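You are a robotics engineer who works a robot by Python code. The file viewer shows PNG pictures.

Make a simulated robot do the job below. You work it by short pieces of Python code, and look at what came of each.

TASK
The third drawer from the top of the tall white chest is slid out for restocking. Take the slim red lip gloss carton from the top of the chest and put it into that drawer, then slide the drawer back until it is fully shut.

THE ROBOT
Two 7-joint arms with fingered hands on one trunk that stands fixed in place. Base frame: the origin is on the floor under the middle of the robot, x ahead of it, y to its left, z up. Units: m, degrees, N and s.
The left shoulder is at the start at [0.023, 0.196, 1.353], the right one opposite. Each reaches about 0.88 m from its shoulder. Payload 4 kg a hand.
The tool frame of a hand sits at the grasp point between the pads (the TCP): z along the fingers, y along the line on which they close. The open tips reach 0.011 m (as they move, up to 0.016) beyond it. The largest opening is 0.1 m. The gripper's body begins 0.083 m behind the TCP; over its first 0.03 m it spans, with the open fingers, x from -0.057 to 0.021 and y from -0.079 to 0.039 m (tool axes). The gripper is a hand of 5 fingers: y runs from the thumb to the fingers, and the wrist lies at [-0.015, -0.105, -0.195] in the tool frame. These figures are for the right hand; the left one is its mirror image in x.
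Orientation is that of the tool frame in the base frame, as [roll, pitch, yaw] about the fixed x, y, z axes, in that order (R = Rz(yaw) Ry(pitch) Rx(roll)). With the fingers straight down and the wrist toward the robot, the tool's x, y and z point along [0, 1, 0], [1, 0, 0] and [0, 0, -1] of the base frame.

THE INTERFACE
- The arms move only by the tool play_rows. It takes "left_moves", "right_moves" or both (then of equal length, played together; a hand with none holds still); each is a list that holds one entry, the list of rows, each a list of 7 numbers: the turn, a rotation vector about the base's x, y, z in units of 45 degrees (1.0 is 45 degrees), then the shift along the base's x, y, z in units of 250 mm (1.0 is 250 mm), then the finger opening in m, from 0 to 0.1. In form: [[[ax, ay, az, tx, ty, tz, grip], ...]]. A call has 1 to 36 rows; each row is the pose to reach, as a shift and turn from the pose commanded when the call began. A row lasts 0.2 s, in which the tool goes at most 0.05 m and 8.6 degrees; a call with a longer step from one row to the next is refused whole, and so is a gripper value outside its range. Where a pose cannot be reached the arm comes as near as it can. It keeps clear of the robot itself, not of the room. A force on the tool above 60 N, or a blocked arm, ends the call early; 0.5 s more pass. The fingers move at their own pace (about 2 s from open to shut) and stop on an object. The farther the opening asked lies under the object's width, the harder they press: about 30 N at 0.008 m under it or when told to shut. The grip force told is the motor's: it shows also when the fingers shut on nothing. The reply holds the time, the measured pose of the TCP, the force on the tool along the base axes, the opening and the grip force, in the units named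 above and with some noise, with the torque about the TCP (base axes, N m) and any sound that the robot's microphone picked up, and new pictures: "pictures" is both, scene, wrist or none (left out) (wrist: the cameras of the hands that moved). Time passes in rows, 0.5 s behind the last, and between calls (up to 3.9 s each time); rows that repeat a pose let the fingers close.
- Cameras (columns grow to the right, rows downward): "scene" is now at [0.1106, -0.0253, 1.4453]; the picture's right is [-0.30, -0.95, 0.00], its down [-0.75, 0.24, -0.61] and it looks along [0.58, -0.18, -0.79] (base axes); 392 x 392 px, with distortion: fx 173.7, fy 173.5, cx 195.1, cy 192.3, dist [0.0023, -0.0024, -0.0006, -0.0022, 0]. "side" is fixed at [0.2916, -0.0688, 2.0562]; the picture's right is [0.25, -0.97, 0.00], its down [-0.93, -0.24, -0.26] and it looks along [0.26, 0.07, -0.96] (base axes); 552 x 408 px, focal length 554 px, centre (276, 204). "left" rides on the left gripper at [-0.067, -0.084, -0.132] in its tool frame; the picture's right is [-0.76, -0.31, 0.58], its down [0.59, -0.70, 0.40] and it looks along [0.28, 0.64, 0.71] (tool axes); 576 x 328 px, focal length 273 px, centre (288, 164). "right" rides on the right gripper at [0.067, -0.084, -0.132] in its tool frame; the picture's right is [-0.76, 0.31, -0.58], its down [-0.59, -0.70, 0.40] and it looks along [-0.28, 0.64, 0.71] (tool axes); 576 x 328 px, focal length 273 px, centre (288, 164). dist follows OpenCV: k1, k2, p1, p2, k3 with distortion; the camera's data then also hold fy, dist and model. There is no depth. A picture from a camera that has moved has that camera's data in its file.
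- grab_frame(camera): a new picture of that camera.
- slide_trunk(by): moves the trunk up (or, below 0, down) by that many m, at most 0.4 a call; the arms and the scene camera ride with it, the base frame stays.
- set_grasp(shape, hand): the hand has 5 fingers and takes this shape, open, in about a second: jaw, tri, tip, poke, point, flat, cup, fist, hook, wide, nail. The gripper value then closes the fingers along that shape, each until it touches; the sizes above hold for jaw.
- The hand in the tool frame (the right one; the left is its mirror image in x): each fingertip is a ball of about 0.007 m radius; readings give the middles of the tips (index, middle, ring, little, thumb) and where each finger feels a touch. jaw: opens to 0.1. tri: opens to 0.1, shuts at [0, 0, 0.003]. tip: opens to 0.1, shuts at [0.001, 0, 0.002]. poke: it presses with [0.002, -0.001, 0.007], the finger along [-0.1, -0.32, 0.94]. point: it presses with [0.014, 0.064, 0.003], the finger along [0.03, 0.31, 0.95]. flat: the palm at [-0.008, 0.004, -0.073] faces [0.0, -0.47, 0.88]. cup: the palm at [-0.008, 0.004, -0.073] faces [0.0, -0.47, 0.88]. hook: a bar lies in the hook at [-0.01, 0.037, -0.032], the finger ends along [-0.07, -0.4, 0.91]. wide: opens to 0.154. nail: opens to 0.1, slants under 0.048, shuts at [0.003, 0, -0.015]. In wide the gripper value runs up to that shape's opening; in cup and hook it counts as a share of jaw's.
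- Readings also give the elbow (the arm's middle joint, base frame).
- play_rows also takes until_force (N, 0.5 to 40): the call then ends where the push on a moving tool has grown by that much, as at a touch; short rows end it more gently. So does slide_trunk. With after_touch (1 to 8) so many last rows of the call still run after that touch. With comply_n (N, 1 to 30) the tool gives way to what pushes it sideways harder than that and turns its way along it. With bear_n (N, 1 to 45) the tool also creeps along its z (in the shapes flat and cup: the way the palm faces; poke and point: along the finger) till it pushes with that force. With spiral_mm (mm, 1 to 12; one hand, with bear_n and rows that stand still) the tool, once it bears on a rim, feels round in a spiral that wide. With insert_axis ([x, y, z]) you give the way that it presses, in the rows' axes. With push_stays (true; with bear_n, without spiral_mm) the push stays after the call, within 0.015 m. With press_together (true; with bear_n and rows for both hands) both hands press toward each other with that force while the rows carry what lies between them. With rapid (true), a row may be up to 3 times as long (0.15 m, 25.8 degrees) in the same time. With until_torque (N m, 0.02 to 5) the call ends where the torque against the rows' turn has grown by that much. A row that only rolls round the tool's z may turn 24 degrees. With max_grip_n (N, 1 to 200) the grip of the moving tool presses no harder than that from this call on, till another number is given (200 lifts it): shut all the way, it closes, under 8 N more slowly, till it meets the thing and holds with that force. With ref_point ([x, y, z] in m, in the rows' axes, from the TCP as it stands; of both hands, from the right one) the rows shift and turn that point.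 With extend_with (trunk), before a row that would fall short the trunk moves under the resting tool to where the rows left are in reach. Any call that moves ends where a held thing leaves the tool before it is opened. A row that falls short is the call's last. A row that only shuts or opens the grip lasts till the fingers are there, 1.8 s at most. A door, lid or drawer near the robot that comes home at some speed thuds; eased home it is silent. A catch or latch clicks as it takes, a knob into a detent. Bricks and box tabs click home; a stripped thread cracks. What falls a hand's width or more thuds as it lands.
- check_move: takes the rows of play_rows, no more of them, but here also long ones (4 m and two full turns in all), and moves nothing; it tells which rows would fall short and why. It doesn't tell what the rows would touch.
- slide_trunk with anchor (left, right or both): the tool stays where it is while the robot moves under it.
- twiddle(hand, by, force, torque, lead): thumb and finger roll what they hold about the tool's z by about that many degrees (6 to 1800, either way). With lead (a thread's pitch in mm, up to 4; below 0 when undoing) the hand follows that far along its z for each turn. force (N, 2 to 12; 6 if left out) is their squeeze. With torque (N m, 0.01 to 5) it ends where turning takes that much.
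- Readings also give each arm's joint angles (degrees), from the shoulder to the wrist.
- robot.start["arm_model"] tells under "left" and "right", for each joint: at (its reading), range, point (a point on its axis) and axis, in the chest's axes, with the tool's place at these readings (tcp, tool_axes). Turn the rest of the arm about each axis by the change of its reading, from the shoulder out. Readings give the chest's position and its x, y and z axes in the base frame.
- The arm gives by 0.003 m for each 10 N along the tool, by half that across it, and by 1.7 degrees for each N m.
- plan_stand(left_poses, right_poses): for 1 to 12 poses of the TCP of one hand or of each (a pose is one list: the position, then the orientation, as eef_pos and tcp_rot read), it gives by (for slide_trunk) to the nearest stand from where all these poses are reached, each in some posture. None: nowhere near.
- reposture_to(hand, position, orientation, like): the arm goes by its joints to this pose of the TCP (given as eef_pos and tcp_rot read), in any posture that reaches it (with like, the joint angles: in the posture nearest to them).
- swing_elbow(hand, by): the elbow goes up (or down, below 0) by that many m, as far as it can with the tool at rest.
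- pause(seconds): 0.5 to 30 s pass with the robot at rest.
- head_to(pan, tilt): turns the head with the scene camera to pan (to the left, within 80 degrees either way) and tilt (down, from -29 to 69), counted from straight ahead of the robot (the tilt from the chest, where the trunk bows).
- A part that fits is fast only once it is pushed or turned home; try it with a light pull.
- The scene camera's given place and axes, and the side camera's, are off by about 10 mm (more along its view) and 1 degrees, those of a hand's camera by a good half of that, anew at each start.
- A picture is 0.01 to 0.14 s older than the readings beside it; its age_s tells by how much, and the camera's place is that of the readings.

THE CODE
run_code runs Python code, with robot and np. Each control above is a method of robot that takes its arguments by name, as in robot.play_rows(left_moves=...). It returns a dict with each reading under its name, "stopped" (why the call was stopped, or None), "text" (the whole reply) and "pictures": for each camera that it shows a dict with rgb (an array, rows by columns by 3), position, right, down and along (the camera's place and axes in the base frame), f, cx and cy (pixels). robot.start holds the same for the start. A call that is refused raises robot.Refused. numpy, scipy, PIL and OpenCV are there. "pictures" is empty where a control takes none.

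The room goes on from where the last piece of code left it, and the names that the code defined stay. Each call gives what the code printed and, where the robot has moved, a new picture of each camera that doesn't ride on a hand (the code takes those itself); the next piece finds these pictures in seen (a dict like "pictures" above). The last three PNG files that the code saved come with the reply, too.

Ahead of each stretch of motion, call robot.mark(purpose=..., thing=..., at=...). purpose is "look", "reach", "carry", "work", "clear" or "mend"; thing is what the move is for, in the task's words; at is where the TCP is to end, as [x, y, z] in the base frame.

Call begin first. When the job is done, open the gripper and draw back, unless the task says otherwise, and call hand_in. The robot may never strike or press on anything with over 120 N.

Request:
begin()

```text
The code runs in /workdir/runs/start0.
t: 0.0
left_eef_pos: [0.5744, 0.2454, 1.3172]
left_tcp_rot: [180.0, 0.0, 90.0]
left_ft_force: [0.2, 0.9, 0.3]
left_torque: [0.03, 0.02, 0.0]
left_opening: 0.0998
left_finger_force: 0.0
left_shape: jaw
left_fingertips: [[-0.0063, 0.0549, 0.0002], [0.0116, 0.0573, 0.0043], [0.0285, 0.0581, 0.0002], [0.0427, 0.0529, -0.0206], [0.0, -0.0582, 0.0026]]
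left_joint angles: [72.5, -20.7, 33.5, 98.4, -38.1, -115.2, -38.5]
left_elbow: [0.3447, 0.0903, 1.2747]
right_eef_pos: [0.4167, -0.2386, 1.3705]
right_tcp_rot: [-180.0, 0.0, 90.1]
right_ft_force: [0.2, 0.1, -0.6]
right_torque: [-0.04, -0.02, -0.02]
right_opening: 0.0995
right_finger_force: 0.0
right_shape: jaw
right_fingertips: [[0.006, 0.0548, -0.0005], [-0.0113, 0.0571, 0.0041], [-0.0282, 0.057, 0.0011], [-0.0426, 0.0533, -0.0209], [0.0001, -0.0576, 0.0032]]
right_joint angles: [-1.4, 130.9, 24.8, 124.3, -73.4, 56.3, -128.3]
right_elbow: [0.0597, -0.4479, 1.588]
trunk travel left (down, up): [-0.55, 0.197]
chest position: [0.0032, 0.0009, 1.3532]
chest axes: [[0.9999, 0.0, -0.0111], [0.0, 1.0, 0.0001], [0.0111, -0.0001, 0.9999]]
head pan, tilt: [-17.4, 52.2]
at 0 s; pictures: scene, side
```

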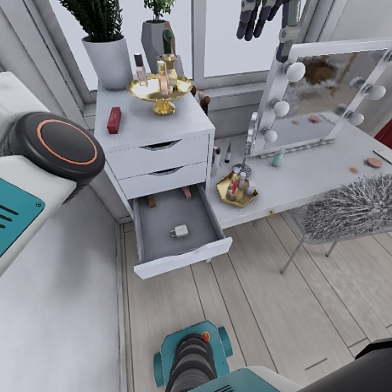

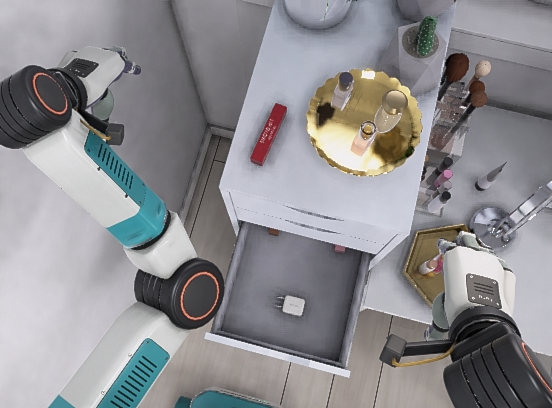

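```python
from PIL import Image
import json
s=robot.start
print(s.keys())
print(s['text'] if 'text' in s else '')
for k,v in s['pictures'].items():
    print(k,{a:(b if a!='rgb' else b.shape) for a,b in v.items()})
print(s['arm_model'])
def save(p,name,sc=2,box=None):
    im=Image.fromarray(np.asarray(p['rgb']).astype('uint8'))
    if box: im=im.crop(box)
    im=im.resize((int(im.width*sc),int(im.height*sc)),Image.BICUBIC); im.save(name)
save(s['pictures']['scene'],'scene.png',3)
save(s['pictures']['side'],'side.png',2.5)
```

```text
dict_keys(['stopped', 'text', 't', 'left_eef_pos', 'left_tcp_rot', 'left_ft_force', 'left_torque', 'left_opening', 'left_finger_force', 'left_shape', 'left_fingertips', 'left_joint angles', 'left_elbow', 'right_eef_pos', 'right_tcp_rot', 'right_ft_force', 'right_torque', 'right_opening', 'right_finger_force', 'right_shape', 'right_fingertips', 'right_joint angles', 'right_elbow', 'trunk travel left (down, up)', 'chest position', 'chest axes', 'head pan, tilt', 'pictures', 'arm_model'])
t: 0.0
left_eef_pos: [0.5744, 0.2454, 1.3172]
left_tcp_rot: [180.0, 0.0, 90.0]
left_ft_force: [0.2, 0.9, 0.3]
left_torque: [0.03, 0.02, 0.0]
left_opening: 0.0998
left_finger_force: 0.0
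left_shape: jaw
left_fingertips: [[-0.0063, 0.0549, 0.0002], [0.0116, 0.0573, 0.0043], [0.0285, 0.0581, 0.0002], [0.0427, 0.0529, -0.0206], [0.0, -0.0582, 0.0026]]
left_joint angles: [72.5, -20.7, 33.5, 98.4, -38.1, -115.2, -38.5]
left_elbow: [0.3447, 0.0903, 1.2747]
right_eef_pos: [0.4167, -0.2386, 1.3705]
right_tcp_rot: [-180.0, 0.0, 90.1]
right_ft_force: [0.2, 0.1, -0.6]
right_torque: [-0.04, -0.02, -0.02]
right_opening: 0.0995
right_finger_force: 0.0
right_shape: jaw
right_fingertips: [[0.006, 0.0548, -0.0005], [-0.0113, 0.0571, 0.0041], [-0.0282, 0.057, 0.0011], [-0.0426, 0.0533, -0.0209], [0.0001, -0.0576, 0.0032]]
right_joint angles: [-1.4, 130.9, 24.8, 124.3, -73.4, 56.3, -128.3]
right_elbow: [0.0597, -0.4479, 1.588]
trunk travel left (down, up): [-0.55, 0.197]
chest position: [0.0032, 0.0009, 1.3532]
chest axes: [[0.9999, 0.0, -0.0111], [0.0, 1.0, 0.0001], [0.0111, -0.0001, 0.9999]]
head pan, tilt: [-17.4, 52.2]
scene {'position': array([ 0.1106, -0.0253,  1.4453]), 'right': array([-0.299 , -0.9543,  0.    ]), 'down': array([-0.7542,  0.2363, -0.6127]), 'along': array([ 0.5847, -0.1832, -0.7903]), 'f': 173.7, 'cx': 195.1, 'cy': 192.3, 'fy': 173.5, 'dist': array([ 0.0023, -0.0024, -0.0006, -0.0022,  0.    ]), 'model': 'radial', 'age_s': 0.048, 'rgb': (392, 392, 3)}
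right {'position': array([ 0.3323, -0.1731,  1.5018]), 'right': array([ 0.3081, -0.7569,  0.5764]), 'down': array([-0.7023, -0.5897, -0.3988]), 'along': array([ 0.6417, -0.282 , -0.7132]), 'f': 272.6, 'cx': 288.0, 'cy': 164.0, 'age_s': 0.055, 'rgb': (328, 576, 3)}
left {'position': array([0.4902, 0.1778, 1.4474]), 'right': array([-0.3064, -0.7572, -0.5769]), 'down': array([-0.7042,  0.5881, -0.3979]), 'along': array([ 0.6405,  0.2843, -0.7133]), 'f': 272.6, 'cx': 288.0, 'cy': 164.0, 'age_s': 0.055, 'rgb': (328, 576, 3)}
side {'position': array([ 0.2916, -0.0688,  2.0562]), 'right': array([ 0.252 , -0.9677,  0.    ]), 'down': array([-0.9334, -0.2431, -0.2641]), 'along': array([ 0.2555,  0.0666, -0.9645]), 'f': 553.9, 'cx': 276.0, 'cy': 204.0, 'age_s': 0.079, 'rgb': (408, 552, 3)}
{'left': {'at': [72.49, -20.74, 33.54, 98.44, -38.07, -115.17, -38.48], 'range': [[-66.0, 170.0], [-23.0, 147.0], [-147.0, 147.0], [2.0, 144.0], [-164.0, 164.0], [-115.0, 115.0], [-172.0, 172.0]], 'point': [[0.0195, 0.1253, 0.0003], [0.0195, 0.1963, 0.0003], [0.1113, 0.1598, -0.0287], [0.3389, 0.0905, -0.0738], [0.3983, 0.1393, -0.0009], [0.4632, 0.2606, 0.1648], [0.4968, 0.2606, 0.1213]], 'axis': [[0.0, -1.0, 0.0001], [0.3004, 0.0001, 0.9538], [-0.892, 0.3541, 0.2809], [-0.1155, -0.7794, 0.6158], [-0.3014, -0.5632, -0.7694], [0.4927, -0.7828, 0.3801], [-0.6107, 0.0001, 0.7919]], 'slides': [False, False, False, False, False, False, False], 'tcp': [0.5705, 0.2456, -0.0289], 'tool_axes': [[0.0001, 1.0, -0.0001], [0.9999, -0.0001, 0.0112], [0.0112, -0.0001, -0.9999]]}, 'right': {'at': [-1.37, 130.87, 24.81, 124.34, -73.38, 56.27, -128.32], 'range': [[-66.0, 170.0], [-23.0, 147.0], [-147.0, 147.0], [2.0, 144.0], [-164.0, 164.0], [-115.0, 115.0], [-172.0, 172.0]], 'point': [[0.0195, -0.1251, 0.0003],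 [0.0195, -0.1961, 0.0003], [0.0211, -0.2739, 0.0677], [0.0526, -0.4472, 0.2338], [0.1444, -0.3953, 0.2427], [0.3053, -0.2546, 0.2158], [0.3388, -0.2545, 0.1722]], 'axis': [[0.0, -1.0, 0.0001], [-0.9997, 0.0, 0.0235], [0.0154, -0.7562, 0.6542], [-0.4033, 0.594, 0.6961], [0.7467, 0.6533, -0.1248], [-0.6221, 0.6197, -0.4785], [0.6103, 0.0011, -0.7921]], 'slides': [False, False, False, False, False, False, False], 'tcp': [0.4125, -0.2393, 0.022], 'tool_axes': [[-0.0011, 1.0, 0.0006], [0.9999, 0.0011, 0.0107], [0.0107, 0.0006, -0.9999]]}}
at 0 s; pictures: scene.png, side.png
```

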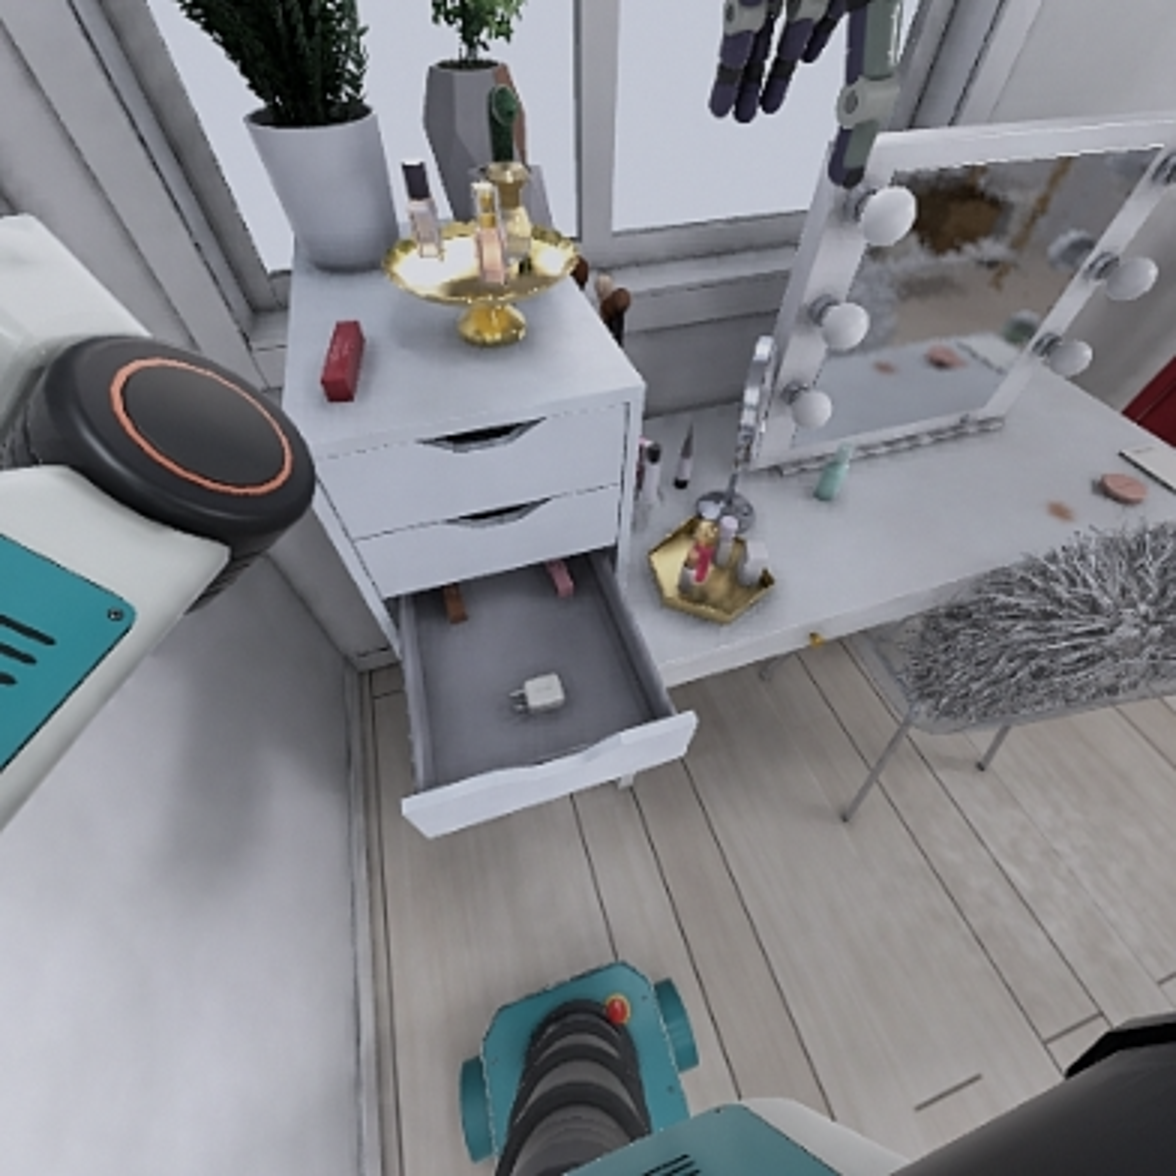

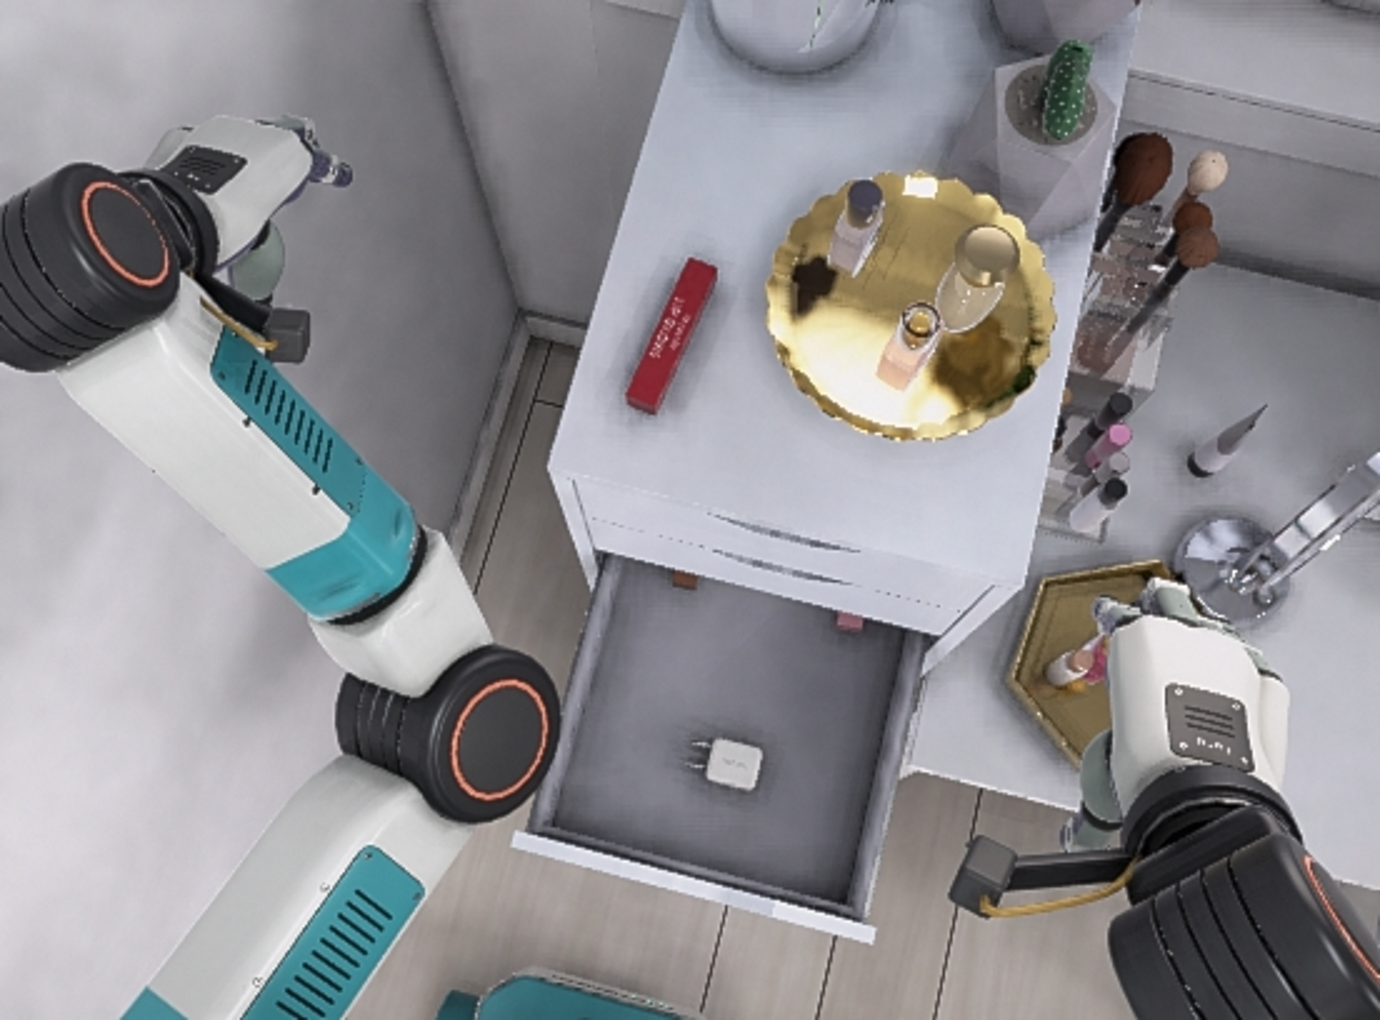

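```python
P0=s['pictures']
save(P0['left'],'left.png',2.2)
save(P0['right'],'right.png',2.2)
save(P0['scene'],'scene_z.png',7,(85,75,245,290))
```

```text
at 0 s; pictures: left.png, right.png, scene_z.png
```

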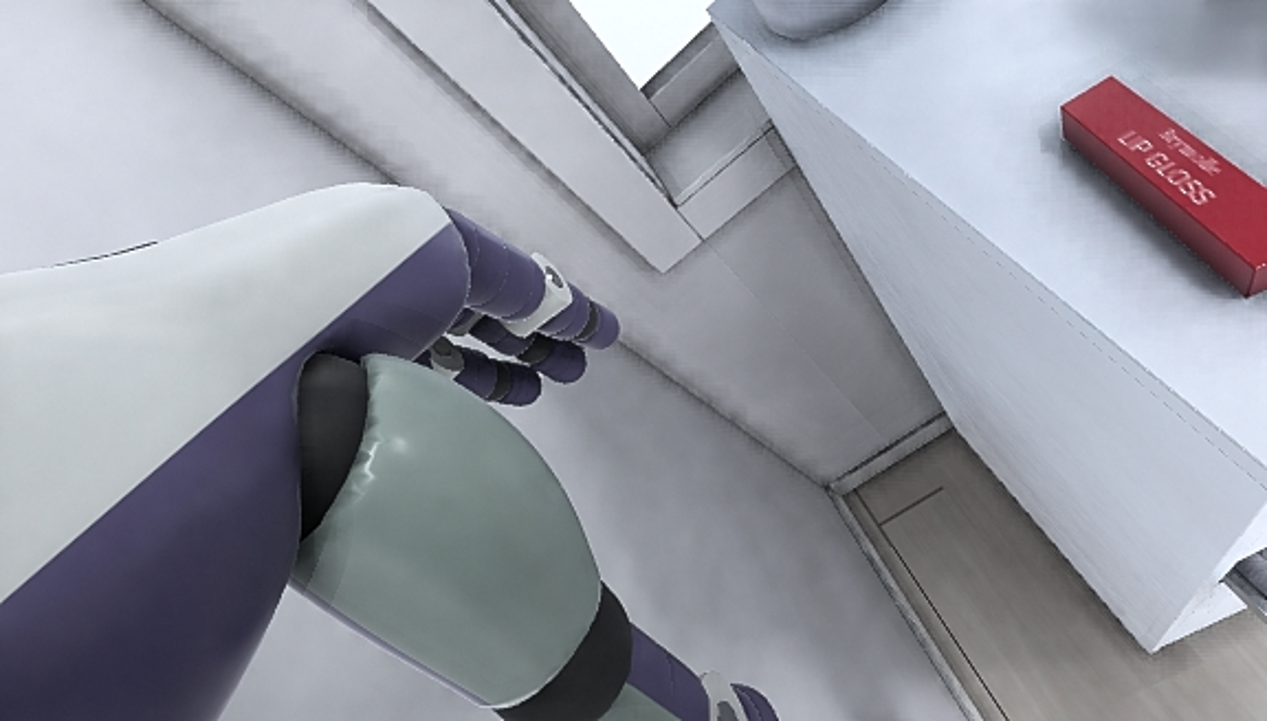

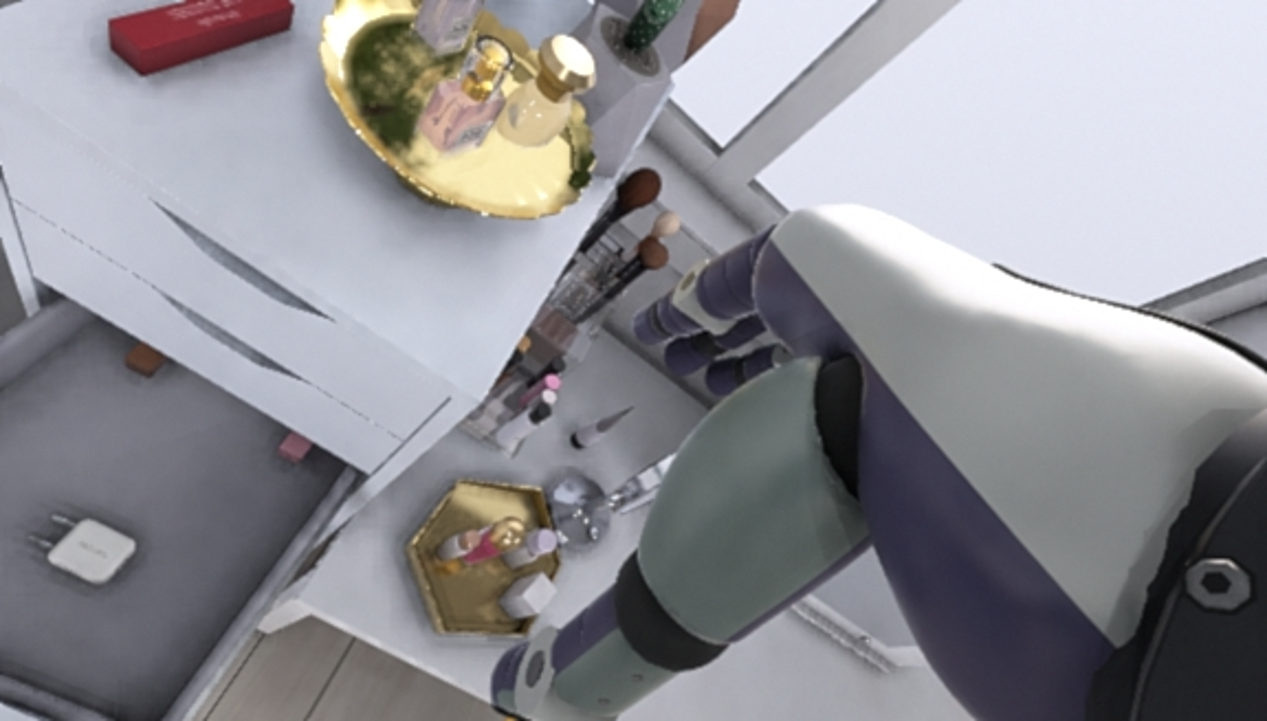

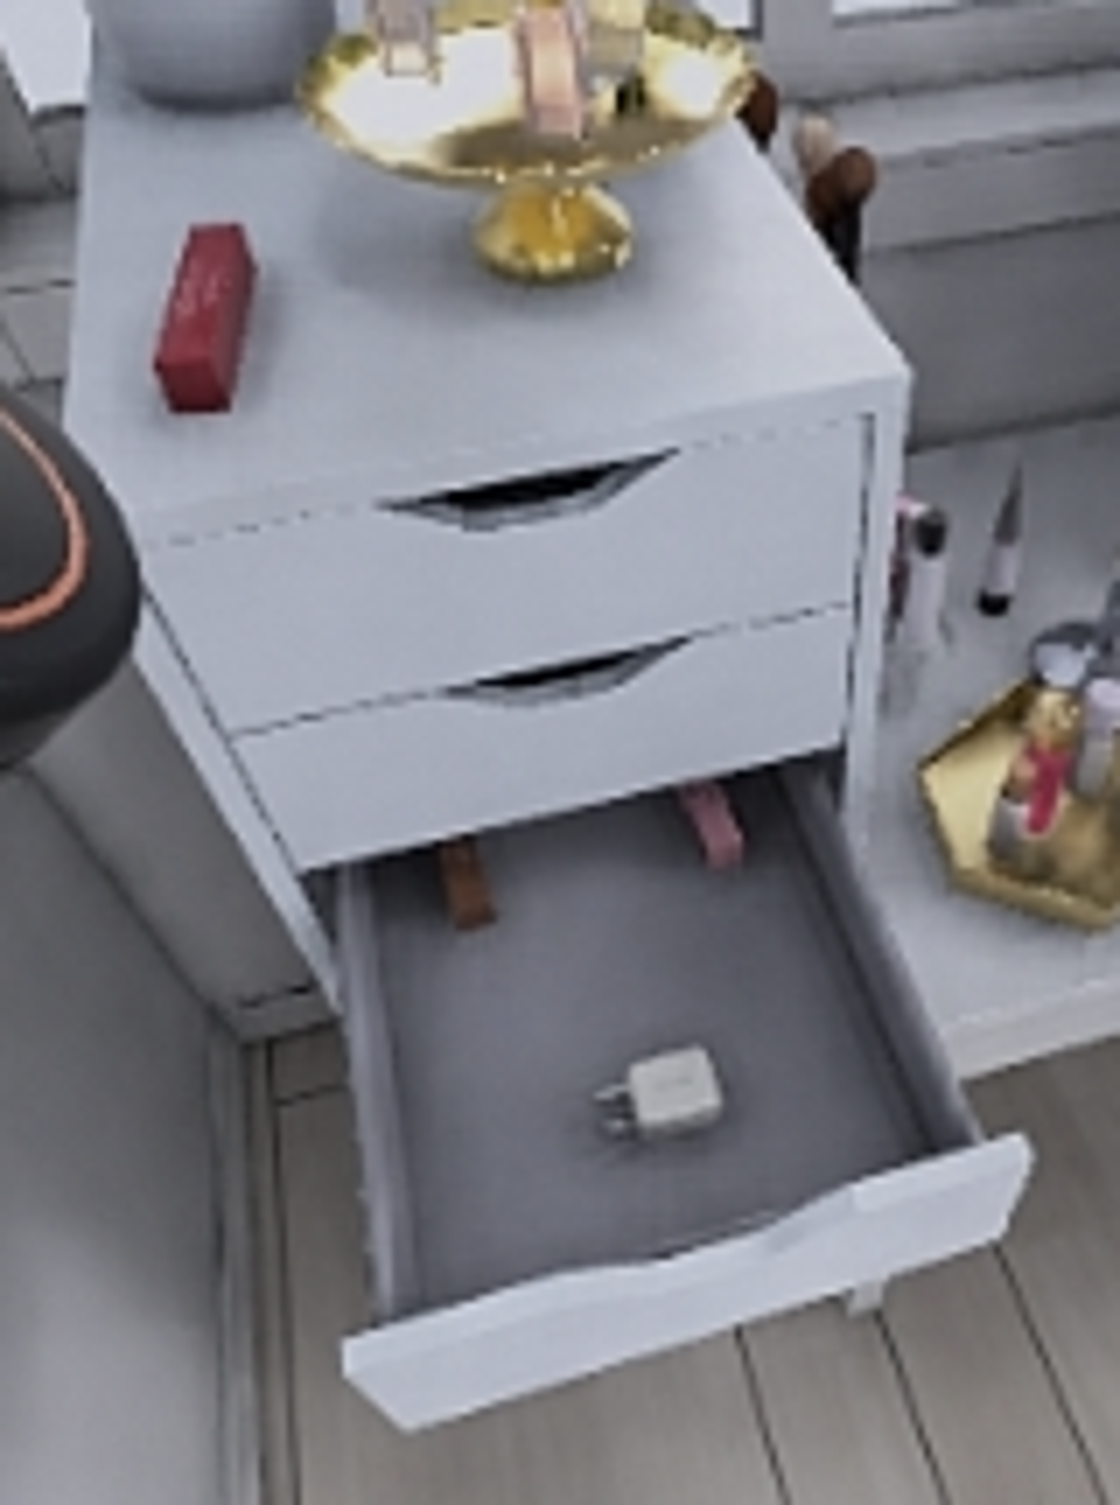

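```python
import cv2
from PIL import ImageDraw
from scipy.spatial.transform import Rotation as Rot
from scipy.optimize import least_squares
np.set_printoptions(precision=4,suppress=True)
def ray(p,u,v):
    fy=p.get('fy',p['f'])
    x=(u-p['cx'])/p['f']; y=(v-p['cy'])/fy
    if 'dist' in p and p['dist'] is not None:
        K=np.array([[p['f'],0,p['cx']],[0,fy,p['cy']],[0,0,1.]])
        x,y=cv2.undistortPoints(np.array([[[u,v]]],float),K,np.array(p['dist'],float))[0,0]
    d=np.array(p['along'])+x*np.array(p['right'])+y*np.array(p['down'])
    return np.array(p['position'],float),d/np.linalg.norm(d)
def proj(p,X):
    d=np.array(X,float)-p['position']; z=d@p['along']; x=d@p['right']/z; y=d@p['down']/z
    if 'dist' in p and p['dist'] is not None:
        k1,k2,p1,p2,k3=p['dist']; r2=x*x+y*y; k=1+k1*r2+k2*r2*r2+k3*r2**3
        x,y=x*k+2*p1*x*y+p2*(r2+2*x*x), y*k+p1*(r2+2*y*y)+2*p2*x*y
    return np.array([p['cx']+p['f']*x,p['cy']+p.get('fy',p['f'])*y])
def tri(obs):
    A=np.zeros((3,3));b=np.zeros(3)
    for p,u,v in obs:
        o,d=ray(p,u,v);M=np.eye(3)-np.outer(d,d);A+=M;b+=M@o
    X=np.linalg.solve(A,b)
    return X,[np.round(proj(p,X)-[u,v],1) for p,u,v in obs]
def onz(p,u,v,z):
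    o,d=ray(p,u,v);return o+d*(z-o[2])/d[2]
def zoom(p,box,sc,step=10,pts=None):
    im=Image.fromarray(np.asarray(p['rgb']).astype('uint8')).crop(box)
    im=im.resize((int(im.width*sc),int(im.height*sc)),Image.BICUBIC)
    d=ImageDraw.Draw(im)
    for u in range((box[0]//step+1)*step,box[2],step):
        x=(u-box[0])*sc; d.line([(x,0),(x,8)],fill=(0,160,0)); d.text((x+2,8),str(u),fill=(0,100,0))
    for v in range((box[1]//step+1)*step,box[3],step):
        y=(v-box[1])*sc; d.line([(0,y),(8,y)],fill=(0,160,0)); d.text((9,y-5),str(v),fill=(0,100,0))
    if pts is not None:
        for q in pts:
            x,y=(q[0]-box[0])*sc,(q[1]-box[1])*sc; d.ellipse([x-3,y-3,x+3,y+3],outline=(0,255,0))
    return im
zoom(P0['side'],(200,90,440,390),5).save('a.png')
zoom(P0['left'],(450,10,576,328),5).save('b.png')
zoom(P0['right'],(0,0,260,328),5).save('c.png')
```

```text
at 0 s; pictures: a.png, b.png, c.png
```

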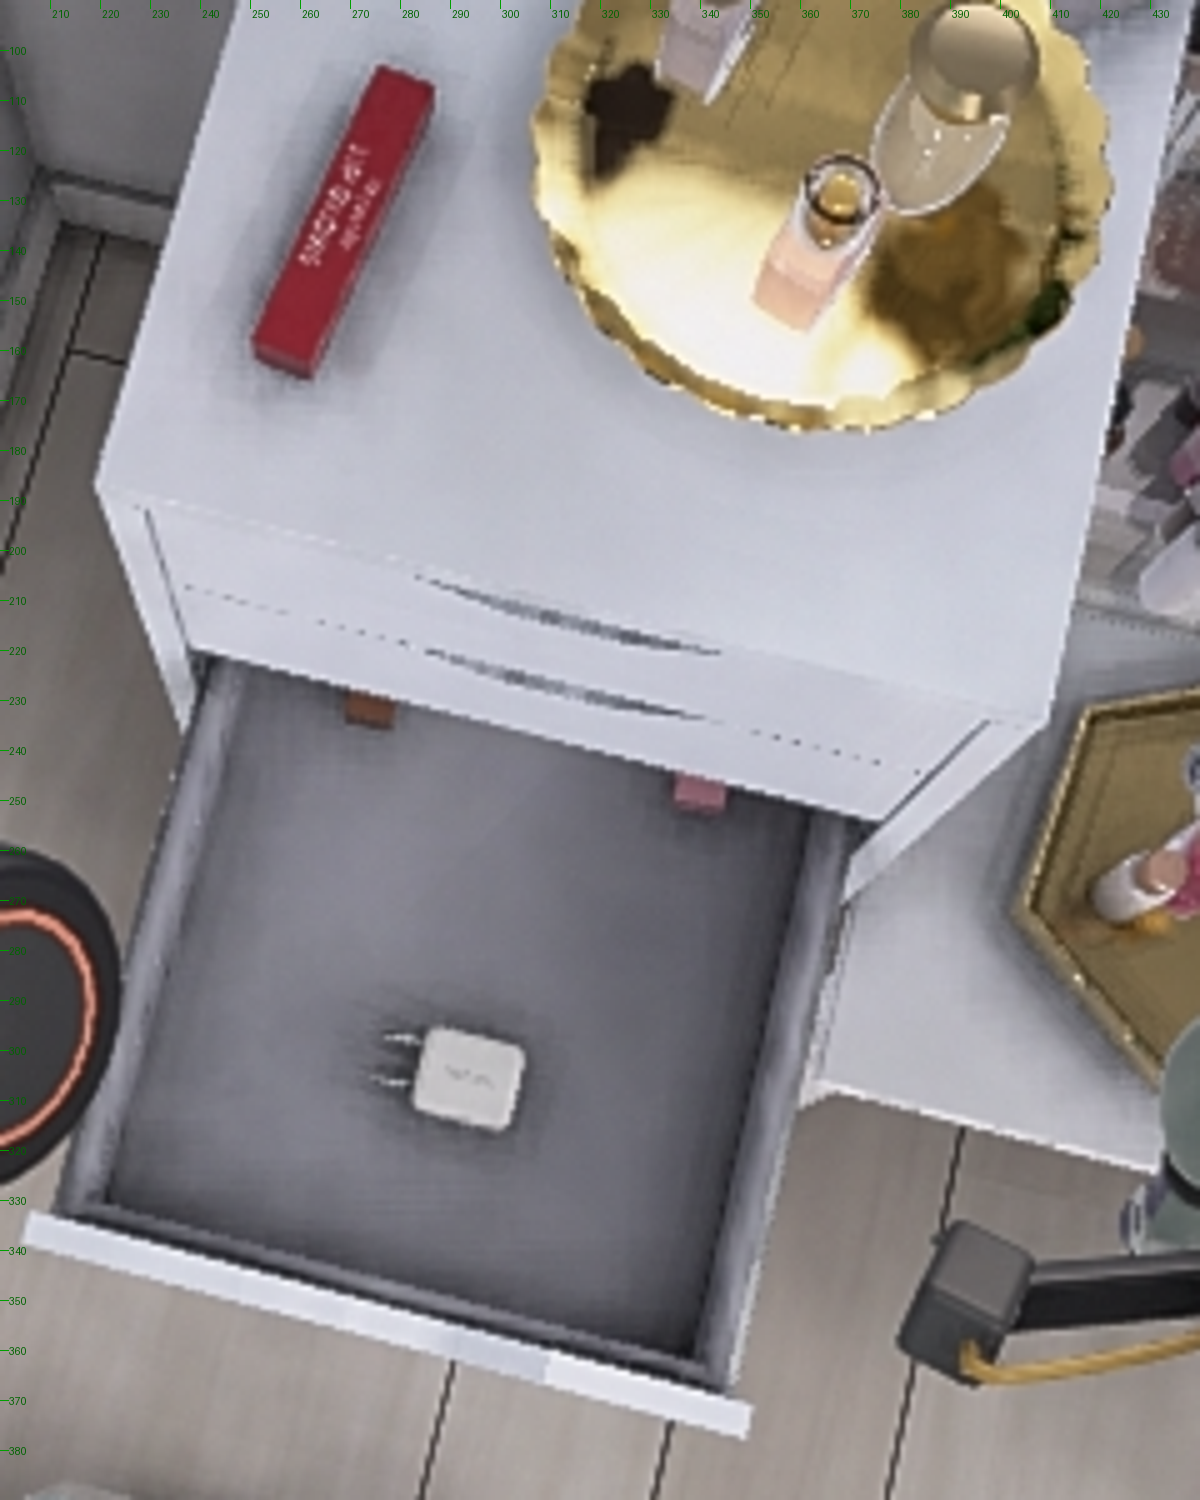

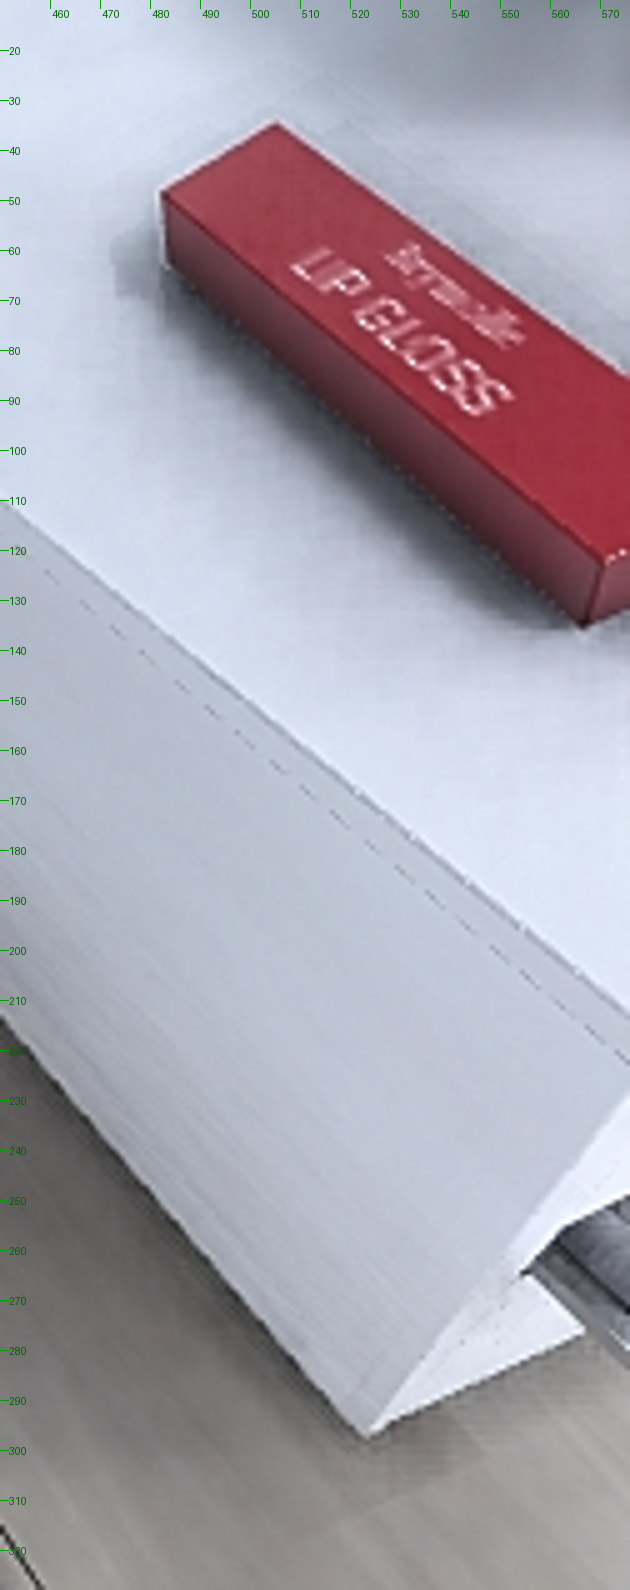

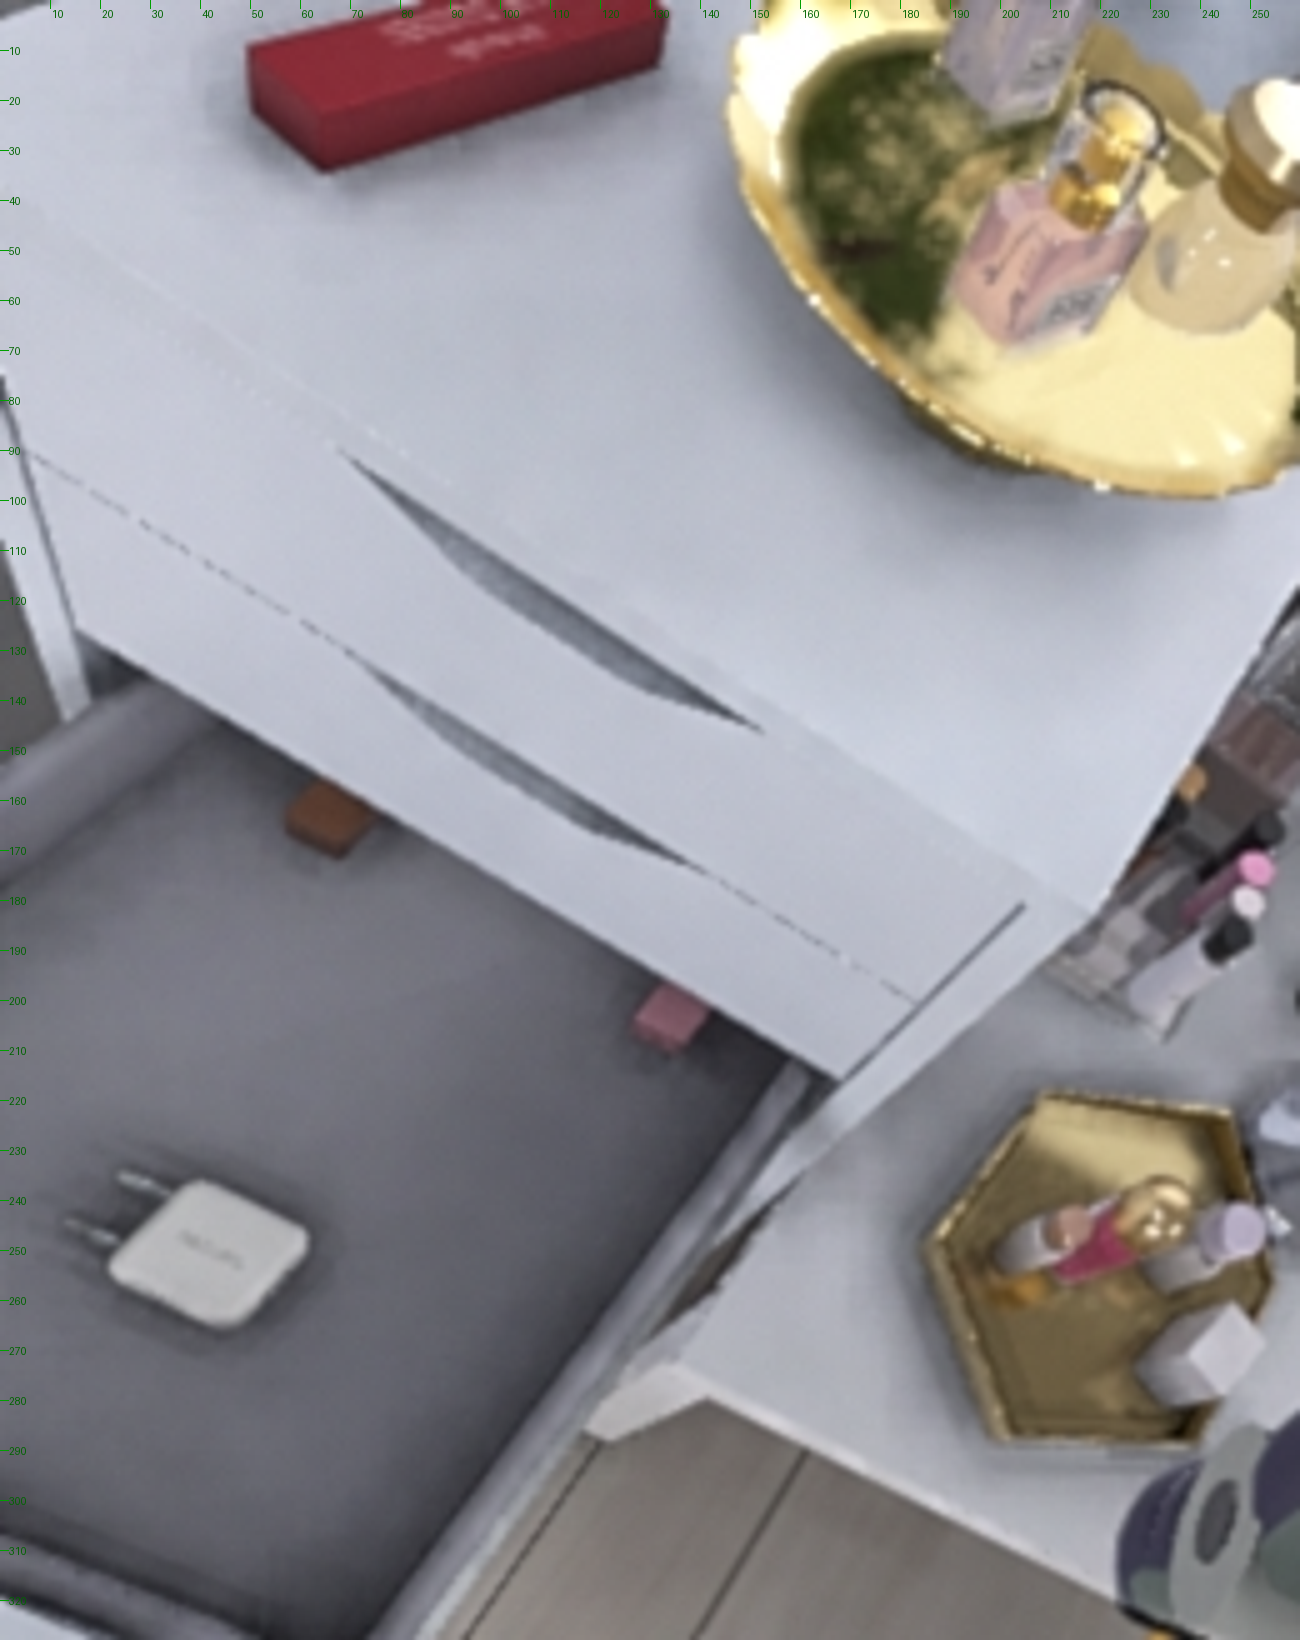

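```python
OB={
'c_fl':dict(side=(275.8,103),left=(482.2,48.2),scene=(112.4,107.3)),
'c_fr':dict(side=(286.8,107),left=(505.4,34.4),scene=(119.7,106.9)),
'c_nl':dict(side=(250.4,157.8),left=(570.4,122.4),right=(49.4,9),scene=(106.9,127.3)),
'c_nr':dict(side=(262,162.4),right=(64.4,23),scene=(115.7,127)),
'c_nlb':dict(side=(250.8,161.4),left=(567,135.6),right=(50.4,22.4),scene=(109.1,133.7)),
'c_nrb':dict(side=(262,165.8),right=(65.4,34.8),scene=(117.7,133.6)),
'top_fr':dict(side=(409.6,234.4),right=(219.2,182.6),scene=(215,128)),
'd1_ur':dict(side=(397.6,234),right=(204.8,180.8),scene=(209.7,134)),
'd2_bl':dict(side=(238,219.6),right=(15.2,126),scene=(127.6,199.7)),
'd2_br':dict(side=(376.2,254.4),right=(168.4,216.2),scene=(205.4,181.6)),
'f_lb':dict(side=(206,332),scene=(134,267)),
'f_lf':dict(side=(204.4,338.6),scene=(134.3,271)),
'f_rb':dict(side=(350.2,371.2),scene=(230.7,236.7)),
'f_rf':dict(side=(349.2,377.6),scene=(232.6,240.3)),
'charger':dict(side=(293.8,305.6),right=(41.8,250),scene=(181.1,229.7)),
'pink':dict(side=(340,249),right=(133.5,205),scene=(188.5,196)),
'brown':dict(side=(274,233),right=(65.5,165),scene=(152.5,205)),
'n1l':dict(side=(283,205),right=(67.5,90),scene=(139,147.3)),
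'n1r':dict(side=(344.4,220.6),right=(153,146.6),scene=(182,139.3)),
}
for k,o in OB.items():
    X,r=tri([(P0[c],*uv) for c,uv in o.items()]); print(k,X,r)
def adj(p,x):
    q=dict(p); R=Rot.from_rotvec(x[3:6]).as_matrix()
    q['position']=p['position']+x[:3]
    for a in('right','down','along'): q[a]=R@p[a]
    return q
cams=['scene','side','left','right']; keys=list(OB)
sig={'scene':(0.008,0.012),'side':(0.008,0.012),'left':(0.004,0.007),'right':(0.004,0.007)}
def res(x):
    C={c:adj(P0[c],x[6*i:6*i+6]) for i,c in enumerate(cams)}
    r=[]
    for i,c in enumerate(cams): r+=list(x[6*i:6*i+3]/sig[c][0])+list(x[6*i+3:6*i+6]/sig[c][1])
    for j,k in enumerate(keys):
        X=x[24+3*j:27+3*j]
        for c,uv in OB[k].items(): r+=list((proj(C[c],X)-uv)/(0.6 if k not in('pink','brown','n1l','n1r') else 1.5))
    D={k:x[24+3*j:27+3*j] for j,k in enumerate(keys)}
    for a,b in[('c_fl','c_nl'),('c_fr','c_nr'),('c_nl','c_nr'),('c_nlb','c_nrb'),('c_nlb','top_fr'),('d2_bl','d2_br'),('f_lb','f_rb'),('f_lf','f_rf'),('f_lf','f_lb'),('n1l','n1r')]:
        r.append((D[a][2]-D[b][2])/0.001)
    r+=list((D['d1_ur'][:2]-D['d2_br'][:2])/0.001)
    return np.array(r)
x0=np.concatenate([np.zeros(24)]+[tri([(P0[c],*uv) for c,uv in OB[k].items()])[0] for k in keys])
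sol=least_squares(res,x0); x=sol.x
print('cost',sol.cost); print(x[:24].reshape(4,6))
C0={c:adj(P0[c],x[6*i:6*i+6]) for i,c in enumerate(cams)}
D={k:x[24+3*j:27+3*j] for j,k in enumerate(keys)}
for k in keys: print(k,D[k],[np.round(proj(C0[c],D[k])-uv,1) for c,uv in OB[k].items()])
```

```text
c_fl [0.6893 0.0441 1.1877] [array([-5.1,  1.9]), array([-5.7,  1.2]), array([ 3.7, -1.3])]
c_fr [0.6866 0.0235 1.1875] [array([-4.8,  2.2]), array([-6.7,  1.5]), array([ 3.5, -1.4])]
c_nl [0.582  0.0591 1.186 ] [array([-4.8,  2.8]), array([-8.5,  2.4]), array([-0.7, -3.8]), array([ 5.1, -1.2])]
c_nr [0.5857 0.042  1.1776] [array([-5.7,  0.3]), array([ 1.4, -2.6]), array([4. , 0.2])]
c_nlb [0.5818 0.0596 1.1665] [array([-4.9,  3.1]), array([-8.7,  1.5]), array([-1.4, -4.4]), array([ 5.4, -1. ])]
c_nrb [0.5873 0.0431 1.1565] [array([-5.7,  0. ]), array([ 0.7, -2.7]), array([4.1, 0.1])]
top_fr [ 0.5366 -0.227   1.1544] [array([-4.5, -1.6]), array([ 2., -0.]), array([2. , 0.1])]
d1_ur [ 0.5358 -0.2105  1.1378] [array([-4.4, -1.1]), array([ 2.4, -0.3]), array([1.7, 0.2])]
d2_bl [0.5353 0.0882 0.9264] [array([-5.1,  0. ]), array([ 0.2, -1.2]), array([ 3.2, -0.7])]
d2_br [ 0.5427 -0.2112  0.9135] [array([-3.9, -1.6]), array([1.2, 0.5]), array([ 1.5, -0.1])]
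f_lb [0.2968 0.09   0.9171] [array([-6. ,  0.4]), array([ 3.9, -2.4])]
f_lf [0.2835 0.0886 0.9237] [array([-6.1,  0.5]), array([ 4. , -2.5])]
f_rb [ 0.3025 -0.2172  0.8878] [array([-1.8, -1.8]), array([1.5, 0.3])]
f_rf [ 0.2899 -0.2186  0.885 ] [array([-1.7, -1.7]), array([1.4, 0.3])]
charger [ 0.402  -0.0699  0.8421] [array([-4.4, -1. ]), array([ 1.2, -0. ]), array([ 2.2, -0.5])]
pink [ 0.5514 -0.1401  0.8341] [array([-3.9, -1.4]), array([0.9, 0.7]), array([ 1.5, -0.3])]
brown [0.5477 0.0131 0.8402] [array([-4.6, -1.3]), array([-0.4,  0.3]), array([ 2.5, -0.7])]
n1l [ 0.5335 -0.0062  1.1387] [array([-6.8, -0.2]), array([ 1.8, -1.9]), array([ 4.3, -0.3])]
n1r [ 0.5354 -0.1228  1.137 ] [array([-1.8, -0. ]), array([ 0.5, -2. ]), array([1.5, 0.4])]
cost 14.627753046932309
[[ 0.0067 -0.0107 -0.007  -0.0083 -0.0034  0.0028]
 [-0.0021  0.0027 -0.0063  0.0022  0.0041  0.007 ]
 [ 0.0011  0.0027 -0.0032  0.0036 -0.0005 -0.0005]
 [-0.0022 -0.0007  0.0065  0.0014  0.0063 -0.0042]]
c_fl [0.6876 0.0439 1.1837] [array([-0.1, -0.4]), array([0.2, 0. ]), array([-0.2,  0.1])]
c_fr [0.6844 0.0232 1.1837] [array([0.2, 0.1]), array([-0.1, -0. ]), array([-0.2,  0. ])]
c_nl [0.5807 0.0589 1.1838] [array([-0.1, -0.2]), array([0. , 0.2]), array([0.2, 0. ]), array([ 0. , -0.1])]
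c_nr [0.5773 0.038  1.1837] [array([-0.1,  0.2]), array([0.1, 0. ]), array([-0.3, -0.3])]
c_nlb [0.5804 0.0589 1.1636] [array([-0. ,  0.5]), array([-0.2, -0.2]), array([-0.1, -0.3]), array([0.8, 0.4])]
c_nrb [0.5786 0.0385 1.1632] [array([0.2, 0.1]), array([-0.1, -0.1]), array([ 0.1, -0.2])]
top_fr [ 0.5272 -0.2251  1.1637] [array([-0.1, -0.4]), array([-0.1,  0.3]), array([0.2, 0. ])]
d1_ur [ 0.5268 -0.2087  1.1469] [array([-0.2, -0.1]), array([ 0.2, -0.2]), array([-0.3,  0.3])]
d2_bl [0.5251 0.0814 0.9424] [array([0.1, 0.2]), array([ 0.1, -0.1]), array([-0.2,  0. ])]
d2_br [ 0.5274 -0.2083  0.9424] [array([-0. ,  0.3]), array([0. , 0.3]), array([ 0.1, -0.3])]
f_lb [0.2923 0.0802 0.9387] [array([-0.1,  0.2]), array([-0.1, -0.2])]
f_lf [0.2802 0.0798 0.9388] [array([-0. , -0.2]), array([0.2, 0.2])]
f_rb [ 0.2941 -0.2086  0.9387] [array([-0., -0.]), array([0.1, 0. ])]
f_rf [ 0.2821 -0.2094  0.9388] [array([-0.1, -0. ]), array([ 0.1, -0.1])]
charger [ 0.3922 -0.0733  0.8765] [array([ 0. , -0.1]), array([-0. ,  0.2]), array([-0.2, -0.1])]
pink [ 0.5364 -0.14    0.865 ] [array([ 0.2, -0.2]), array([-0.1,  0.3]), array([-0.4, -0.2])]
brown [0.5355 0.0071 0.8641] [array([ 0.5, -0.8]), array([-0.6,  0.6]), array([-0.1, -0.2])]
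n1l [ 0.5253 -0.0095  1.1459] [array([-1.6,  0.1]), array([0.6, 0.3]), array([ 0.5, -0.1])]
n1r [ 0.5266 -0.1234  1.1459] [array([3. , 0.7]), array([-1.3, -1.2]), array([-1.1,  0.4])]
at 0 s; pictures: none, as the robot has not moved
```

```python
S,Sc,L,Rr=C0['side'],C0['scene'],C0['left'],C0['right']
print('wall base',onz(S,212.5,134.5,0),onz(S,189,222,0),onz(L,845/2.2,495/2.2,0),onz(L,1005/2.2,718/2.2,0),onz(Sc,370/3,672/3,0),onz(Sc,378/3,1100/3,0))
print('chest fl',onz(S,219,186.8,1.1635),onz(S,682/2.5,0,1.1635),onz(L,523.4,297.6,0),onz(L,708/2.2,10/2.2,1.1635))
# drawer inside: floor corners and side wall tops in the side view
for z in (0.84,0.85,0.86):
    print(z,'floor',onz(S,221.5,329,z),onz(S,338.5,361,z),onz(S,247,226,z),onz(S,361,253,z),'| scene',onz(Sc,85+395/7,75+1060/7,z),onz(Sc,85+415/7,75+1290/7,z),onz(Sc,85+930/7,75+1145/7,z))
for z in (0.91,0.92,0.93):
    print(z,'walls',onz(S,211.5,330,z),onz(S,241.5,222,z),onz(S,346.5,367,z),onz(S,370,254,z),'| scene',onz(Sc,85+380/7,75+1325/7,z),onz(Sc,85+338/7,75+875/7,z),onz(Sc,85+985/7,75+1140/7,z),onz(Sc,85+830/7,75+800/7,z))
def onx(p,u,v,x):
    o,d=ray(p,u,v);return o+d*(x-o[0])/d[0]
print('front bottom',onx(Sc,143.3,279.6,0.2802),onx(Sc,228.6,252.1,0.282))
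# tray rim
side_rim=[(306,118),(309,138),(320,157),(340,171),(365,176.5),(395,169),(415,150),(422,126),(416,102)]
right_rim=[(146,20),(149,42),(162,61),(180,78),(200,91.5),(220,97.5),(243,99.5)]
scene_rim=[(85+298/7,75+97/7),(85+350/7,75+155/7),(85+500/7,75+185/7),(85+660/7,75+160/7),(85+755/7,75+70/7)]
def rr(q):
    return [np.linalg.norm(onz(p,u,v,q[2])[:2]-q[:2])-q[3] for p,l in((S,side_rim),(Rr,right_rim),(Sc,scene_rim)) for u,v in l]
o=least_squares(rr,[0.66,-0.12,1.24,0.09]); print('tray',o.x,np.round(o.fun,3))
print('bottle dark cap',tri([(S,865/2.5,195/2.5),(Sc,413/3,163/3)]))
print('bottle gold cap',tri([(S,988/2.5,252/2.5),(Sc,508/3,166/3),(Rr,570/2.2,55/2.2)]))
print('pot',onz(S,795/2.5,70/2.5,1.1635),onz(Sc,345/3,270/3,1.1635))
print('charger',[onz(S,*uv,0.875) for uv in((277,297.5),(274.5,305.5),(286,295),(305.5,300),(301,316),(282,312))])
```

```text
wall base [1.0337 0.4012 0.    ] [0.6689 0.3849 0.    ] [1.0308 0.3996 0.    ] [0.5267 0.3687 0.    ] [1.0302 0.358  0.    ] [0.0643 0.3922 0.    ]
chest fl [0.5243 0.0984 1.1635] [0.8943 0.105  1.1635] [0.5235 0.1022 0.    ] [1.007  0.1032 1.1635]
0.84 floor [0.3074 0.0631 0.84  ] [ 0.308 -0.193  0.84 ] [0.5382 0.0718 0.84  ] [ 0.5443 -0.1881  0.84  ] | scene [0.4666 0.0635 0.84  ] [0.3411 0.0682 0.84  ] [ 0.3364 -0.1948  0.84  ]
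0.85 floor [0.3072 0.0621 0.85  ] [ 0.3078 -0.192   0.85  ] [0.5361 0.0707 0.85  ] [ 0.5422 -0.1871  0.85  ] | scene [0.4608 0.0618 0.85  ] [0.3373 0.0665 0.85  ] [ 0.3328 -0.1922  0.85  ]
0.86 floor [0.3071 0.061  0.86  ] [ 0.3077 -0.1909  0.86  ] [0.5341 0.0695 0.86  ] [ 0.5401 -0.1861  0.86  ] | scene [0.455  0.0602 0.86  ] [0.3336 0.0647 0.86  ] [ 0.3291 -0.1895  0.86  ]
0.91 walls [0.2993 0.0745 0.91  ] [0.5291 0.0774 0.91  ] [ 0.2999 -0.2036  0.91  ] [ 0.5324 -0.1996  0.91  ] | scene [0.3048 0.0716 0.91  ] [0.5442 0.0682 0.91  ] [ 0.3056 -0.2013  0.91  ] [ 0.5168 -0.1986  0.91  ]
0.92 walls [0.2992 0.0733 0.92  ] [0.527  0.0762 0.92  ] [ 0.2998 -0.2023  0.92  ] [ 0.5302 -0.1984  0.92  ] | scene [0.3013 0.0696 0.92  ] [0.5361 0.0663 0.92  ] [ 0.302  -0.1982  0.92  ] [ 0.5093 -0.1955  0.92  ]
0.93 walls [0.2991 0.072  0.93  ] [0.5249 0.0749 0.93  ] [ 0.2997 -0.2011  0.93  ] [ 0.5281 -0.1973  0.93  ] | scene [0.2977 0.0675 0.93  ] [0.528  0.0643 0.93  ] [ 0.2985 -0.1951  0.93  ] [ 0.5017 -0.1924  0.93  ]
front bottom [0.2802 0.0794 0.8366] [ 0.282  -0.2146  0.8313]
tray [ 0.6698 -0.106   1.2321  0.0921] [-0.    -0.     0.001  0.     0.    -0.     0.     0.001 -0.    -0.001
  0.001 -0.    -0.     0.001 -0.001 -0.001  0.    -0.     0.001 -0.
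  0.001]
bottle dark cap (array([ 0.6986, -0.0617,  1.3024]), [array([-0.2, -0. ]), array([ 0.1, -0. ])])
bottle gold cap (array([ 0.682 , -0.1403,  1.2988]), [array([-0.4,  0.5]), array([-0.4,  0.2]), array([1.3, 0.1])])
pot [0.859  0.0106 1.1635] [0.8671 0.0381 1.1635]
charger [array([ 0.399, -0.035,  0.875]), array([ 0.3817, -0.0342,  0.875 ]), array([ 0.409 , -0.0519,  0.875 ]), array([ 0.4095, -0.0941,  0.875 ]), array([ 0.3751, -0.0931,  0.875 ]), array([ 0.3728, -0.0528,  0.875 ])]
at 0 s; pictures: none, as the robot has not moved
```

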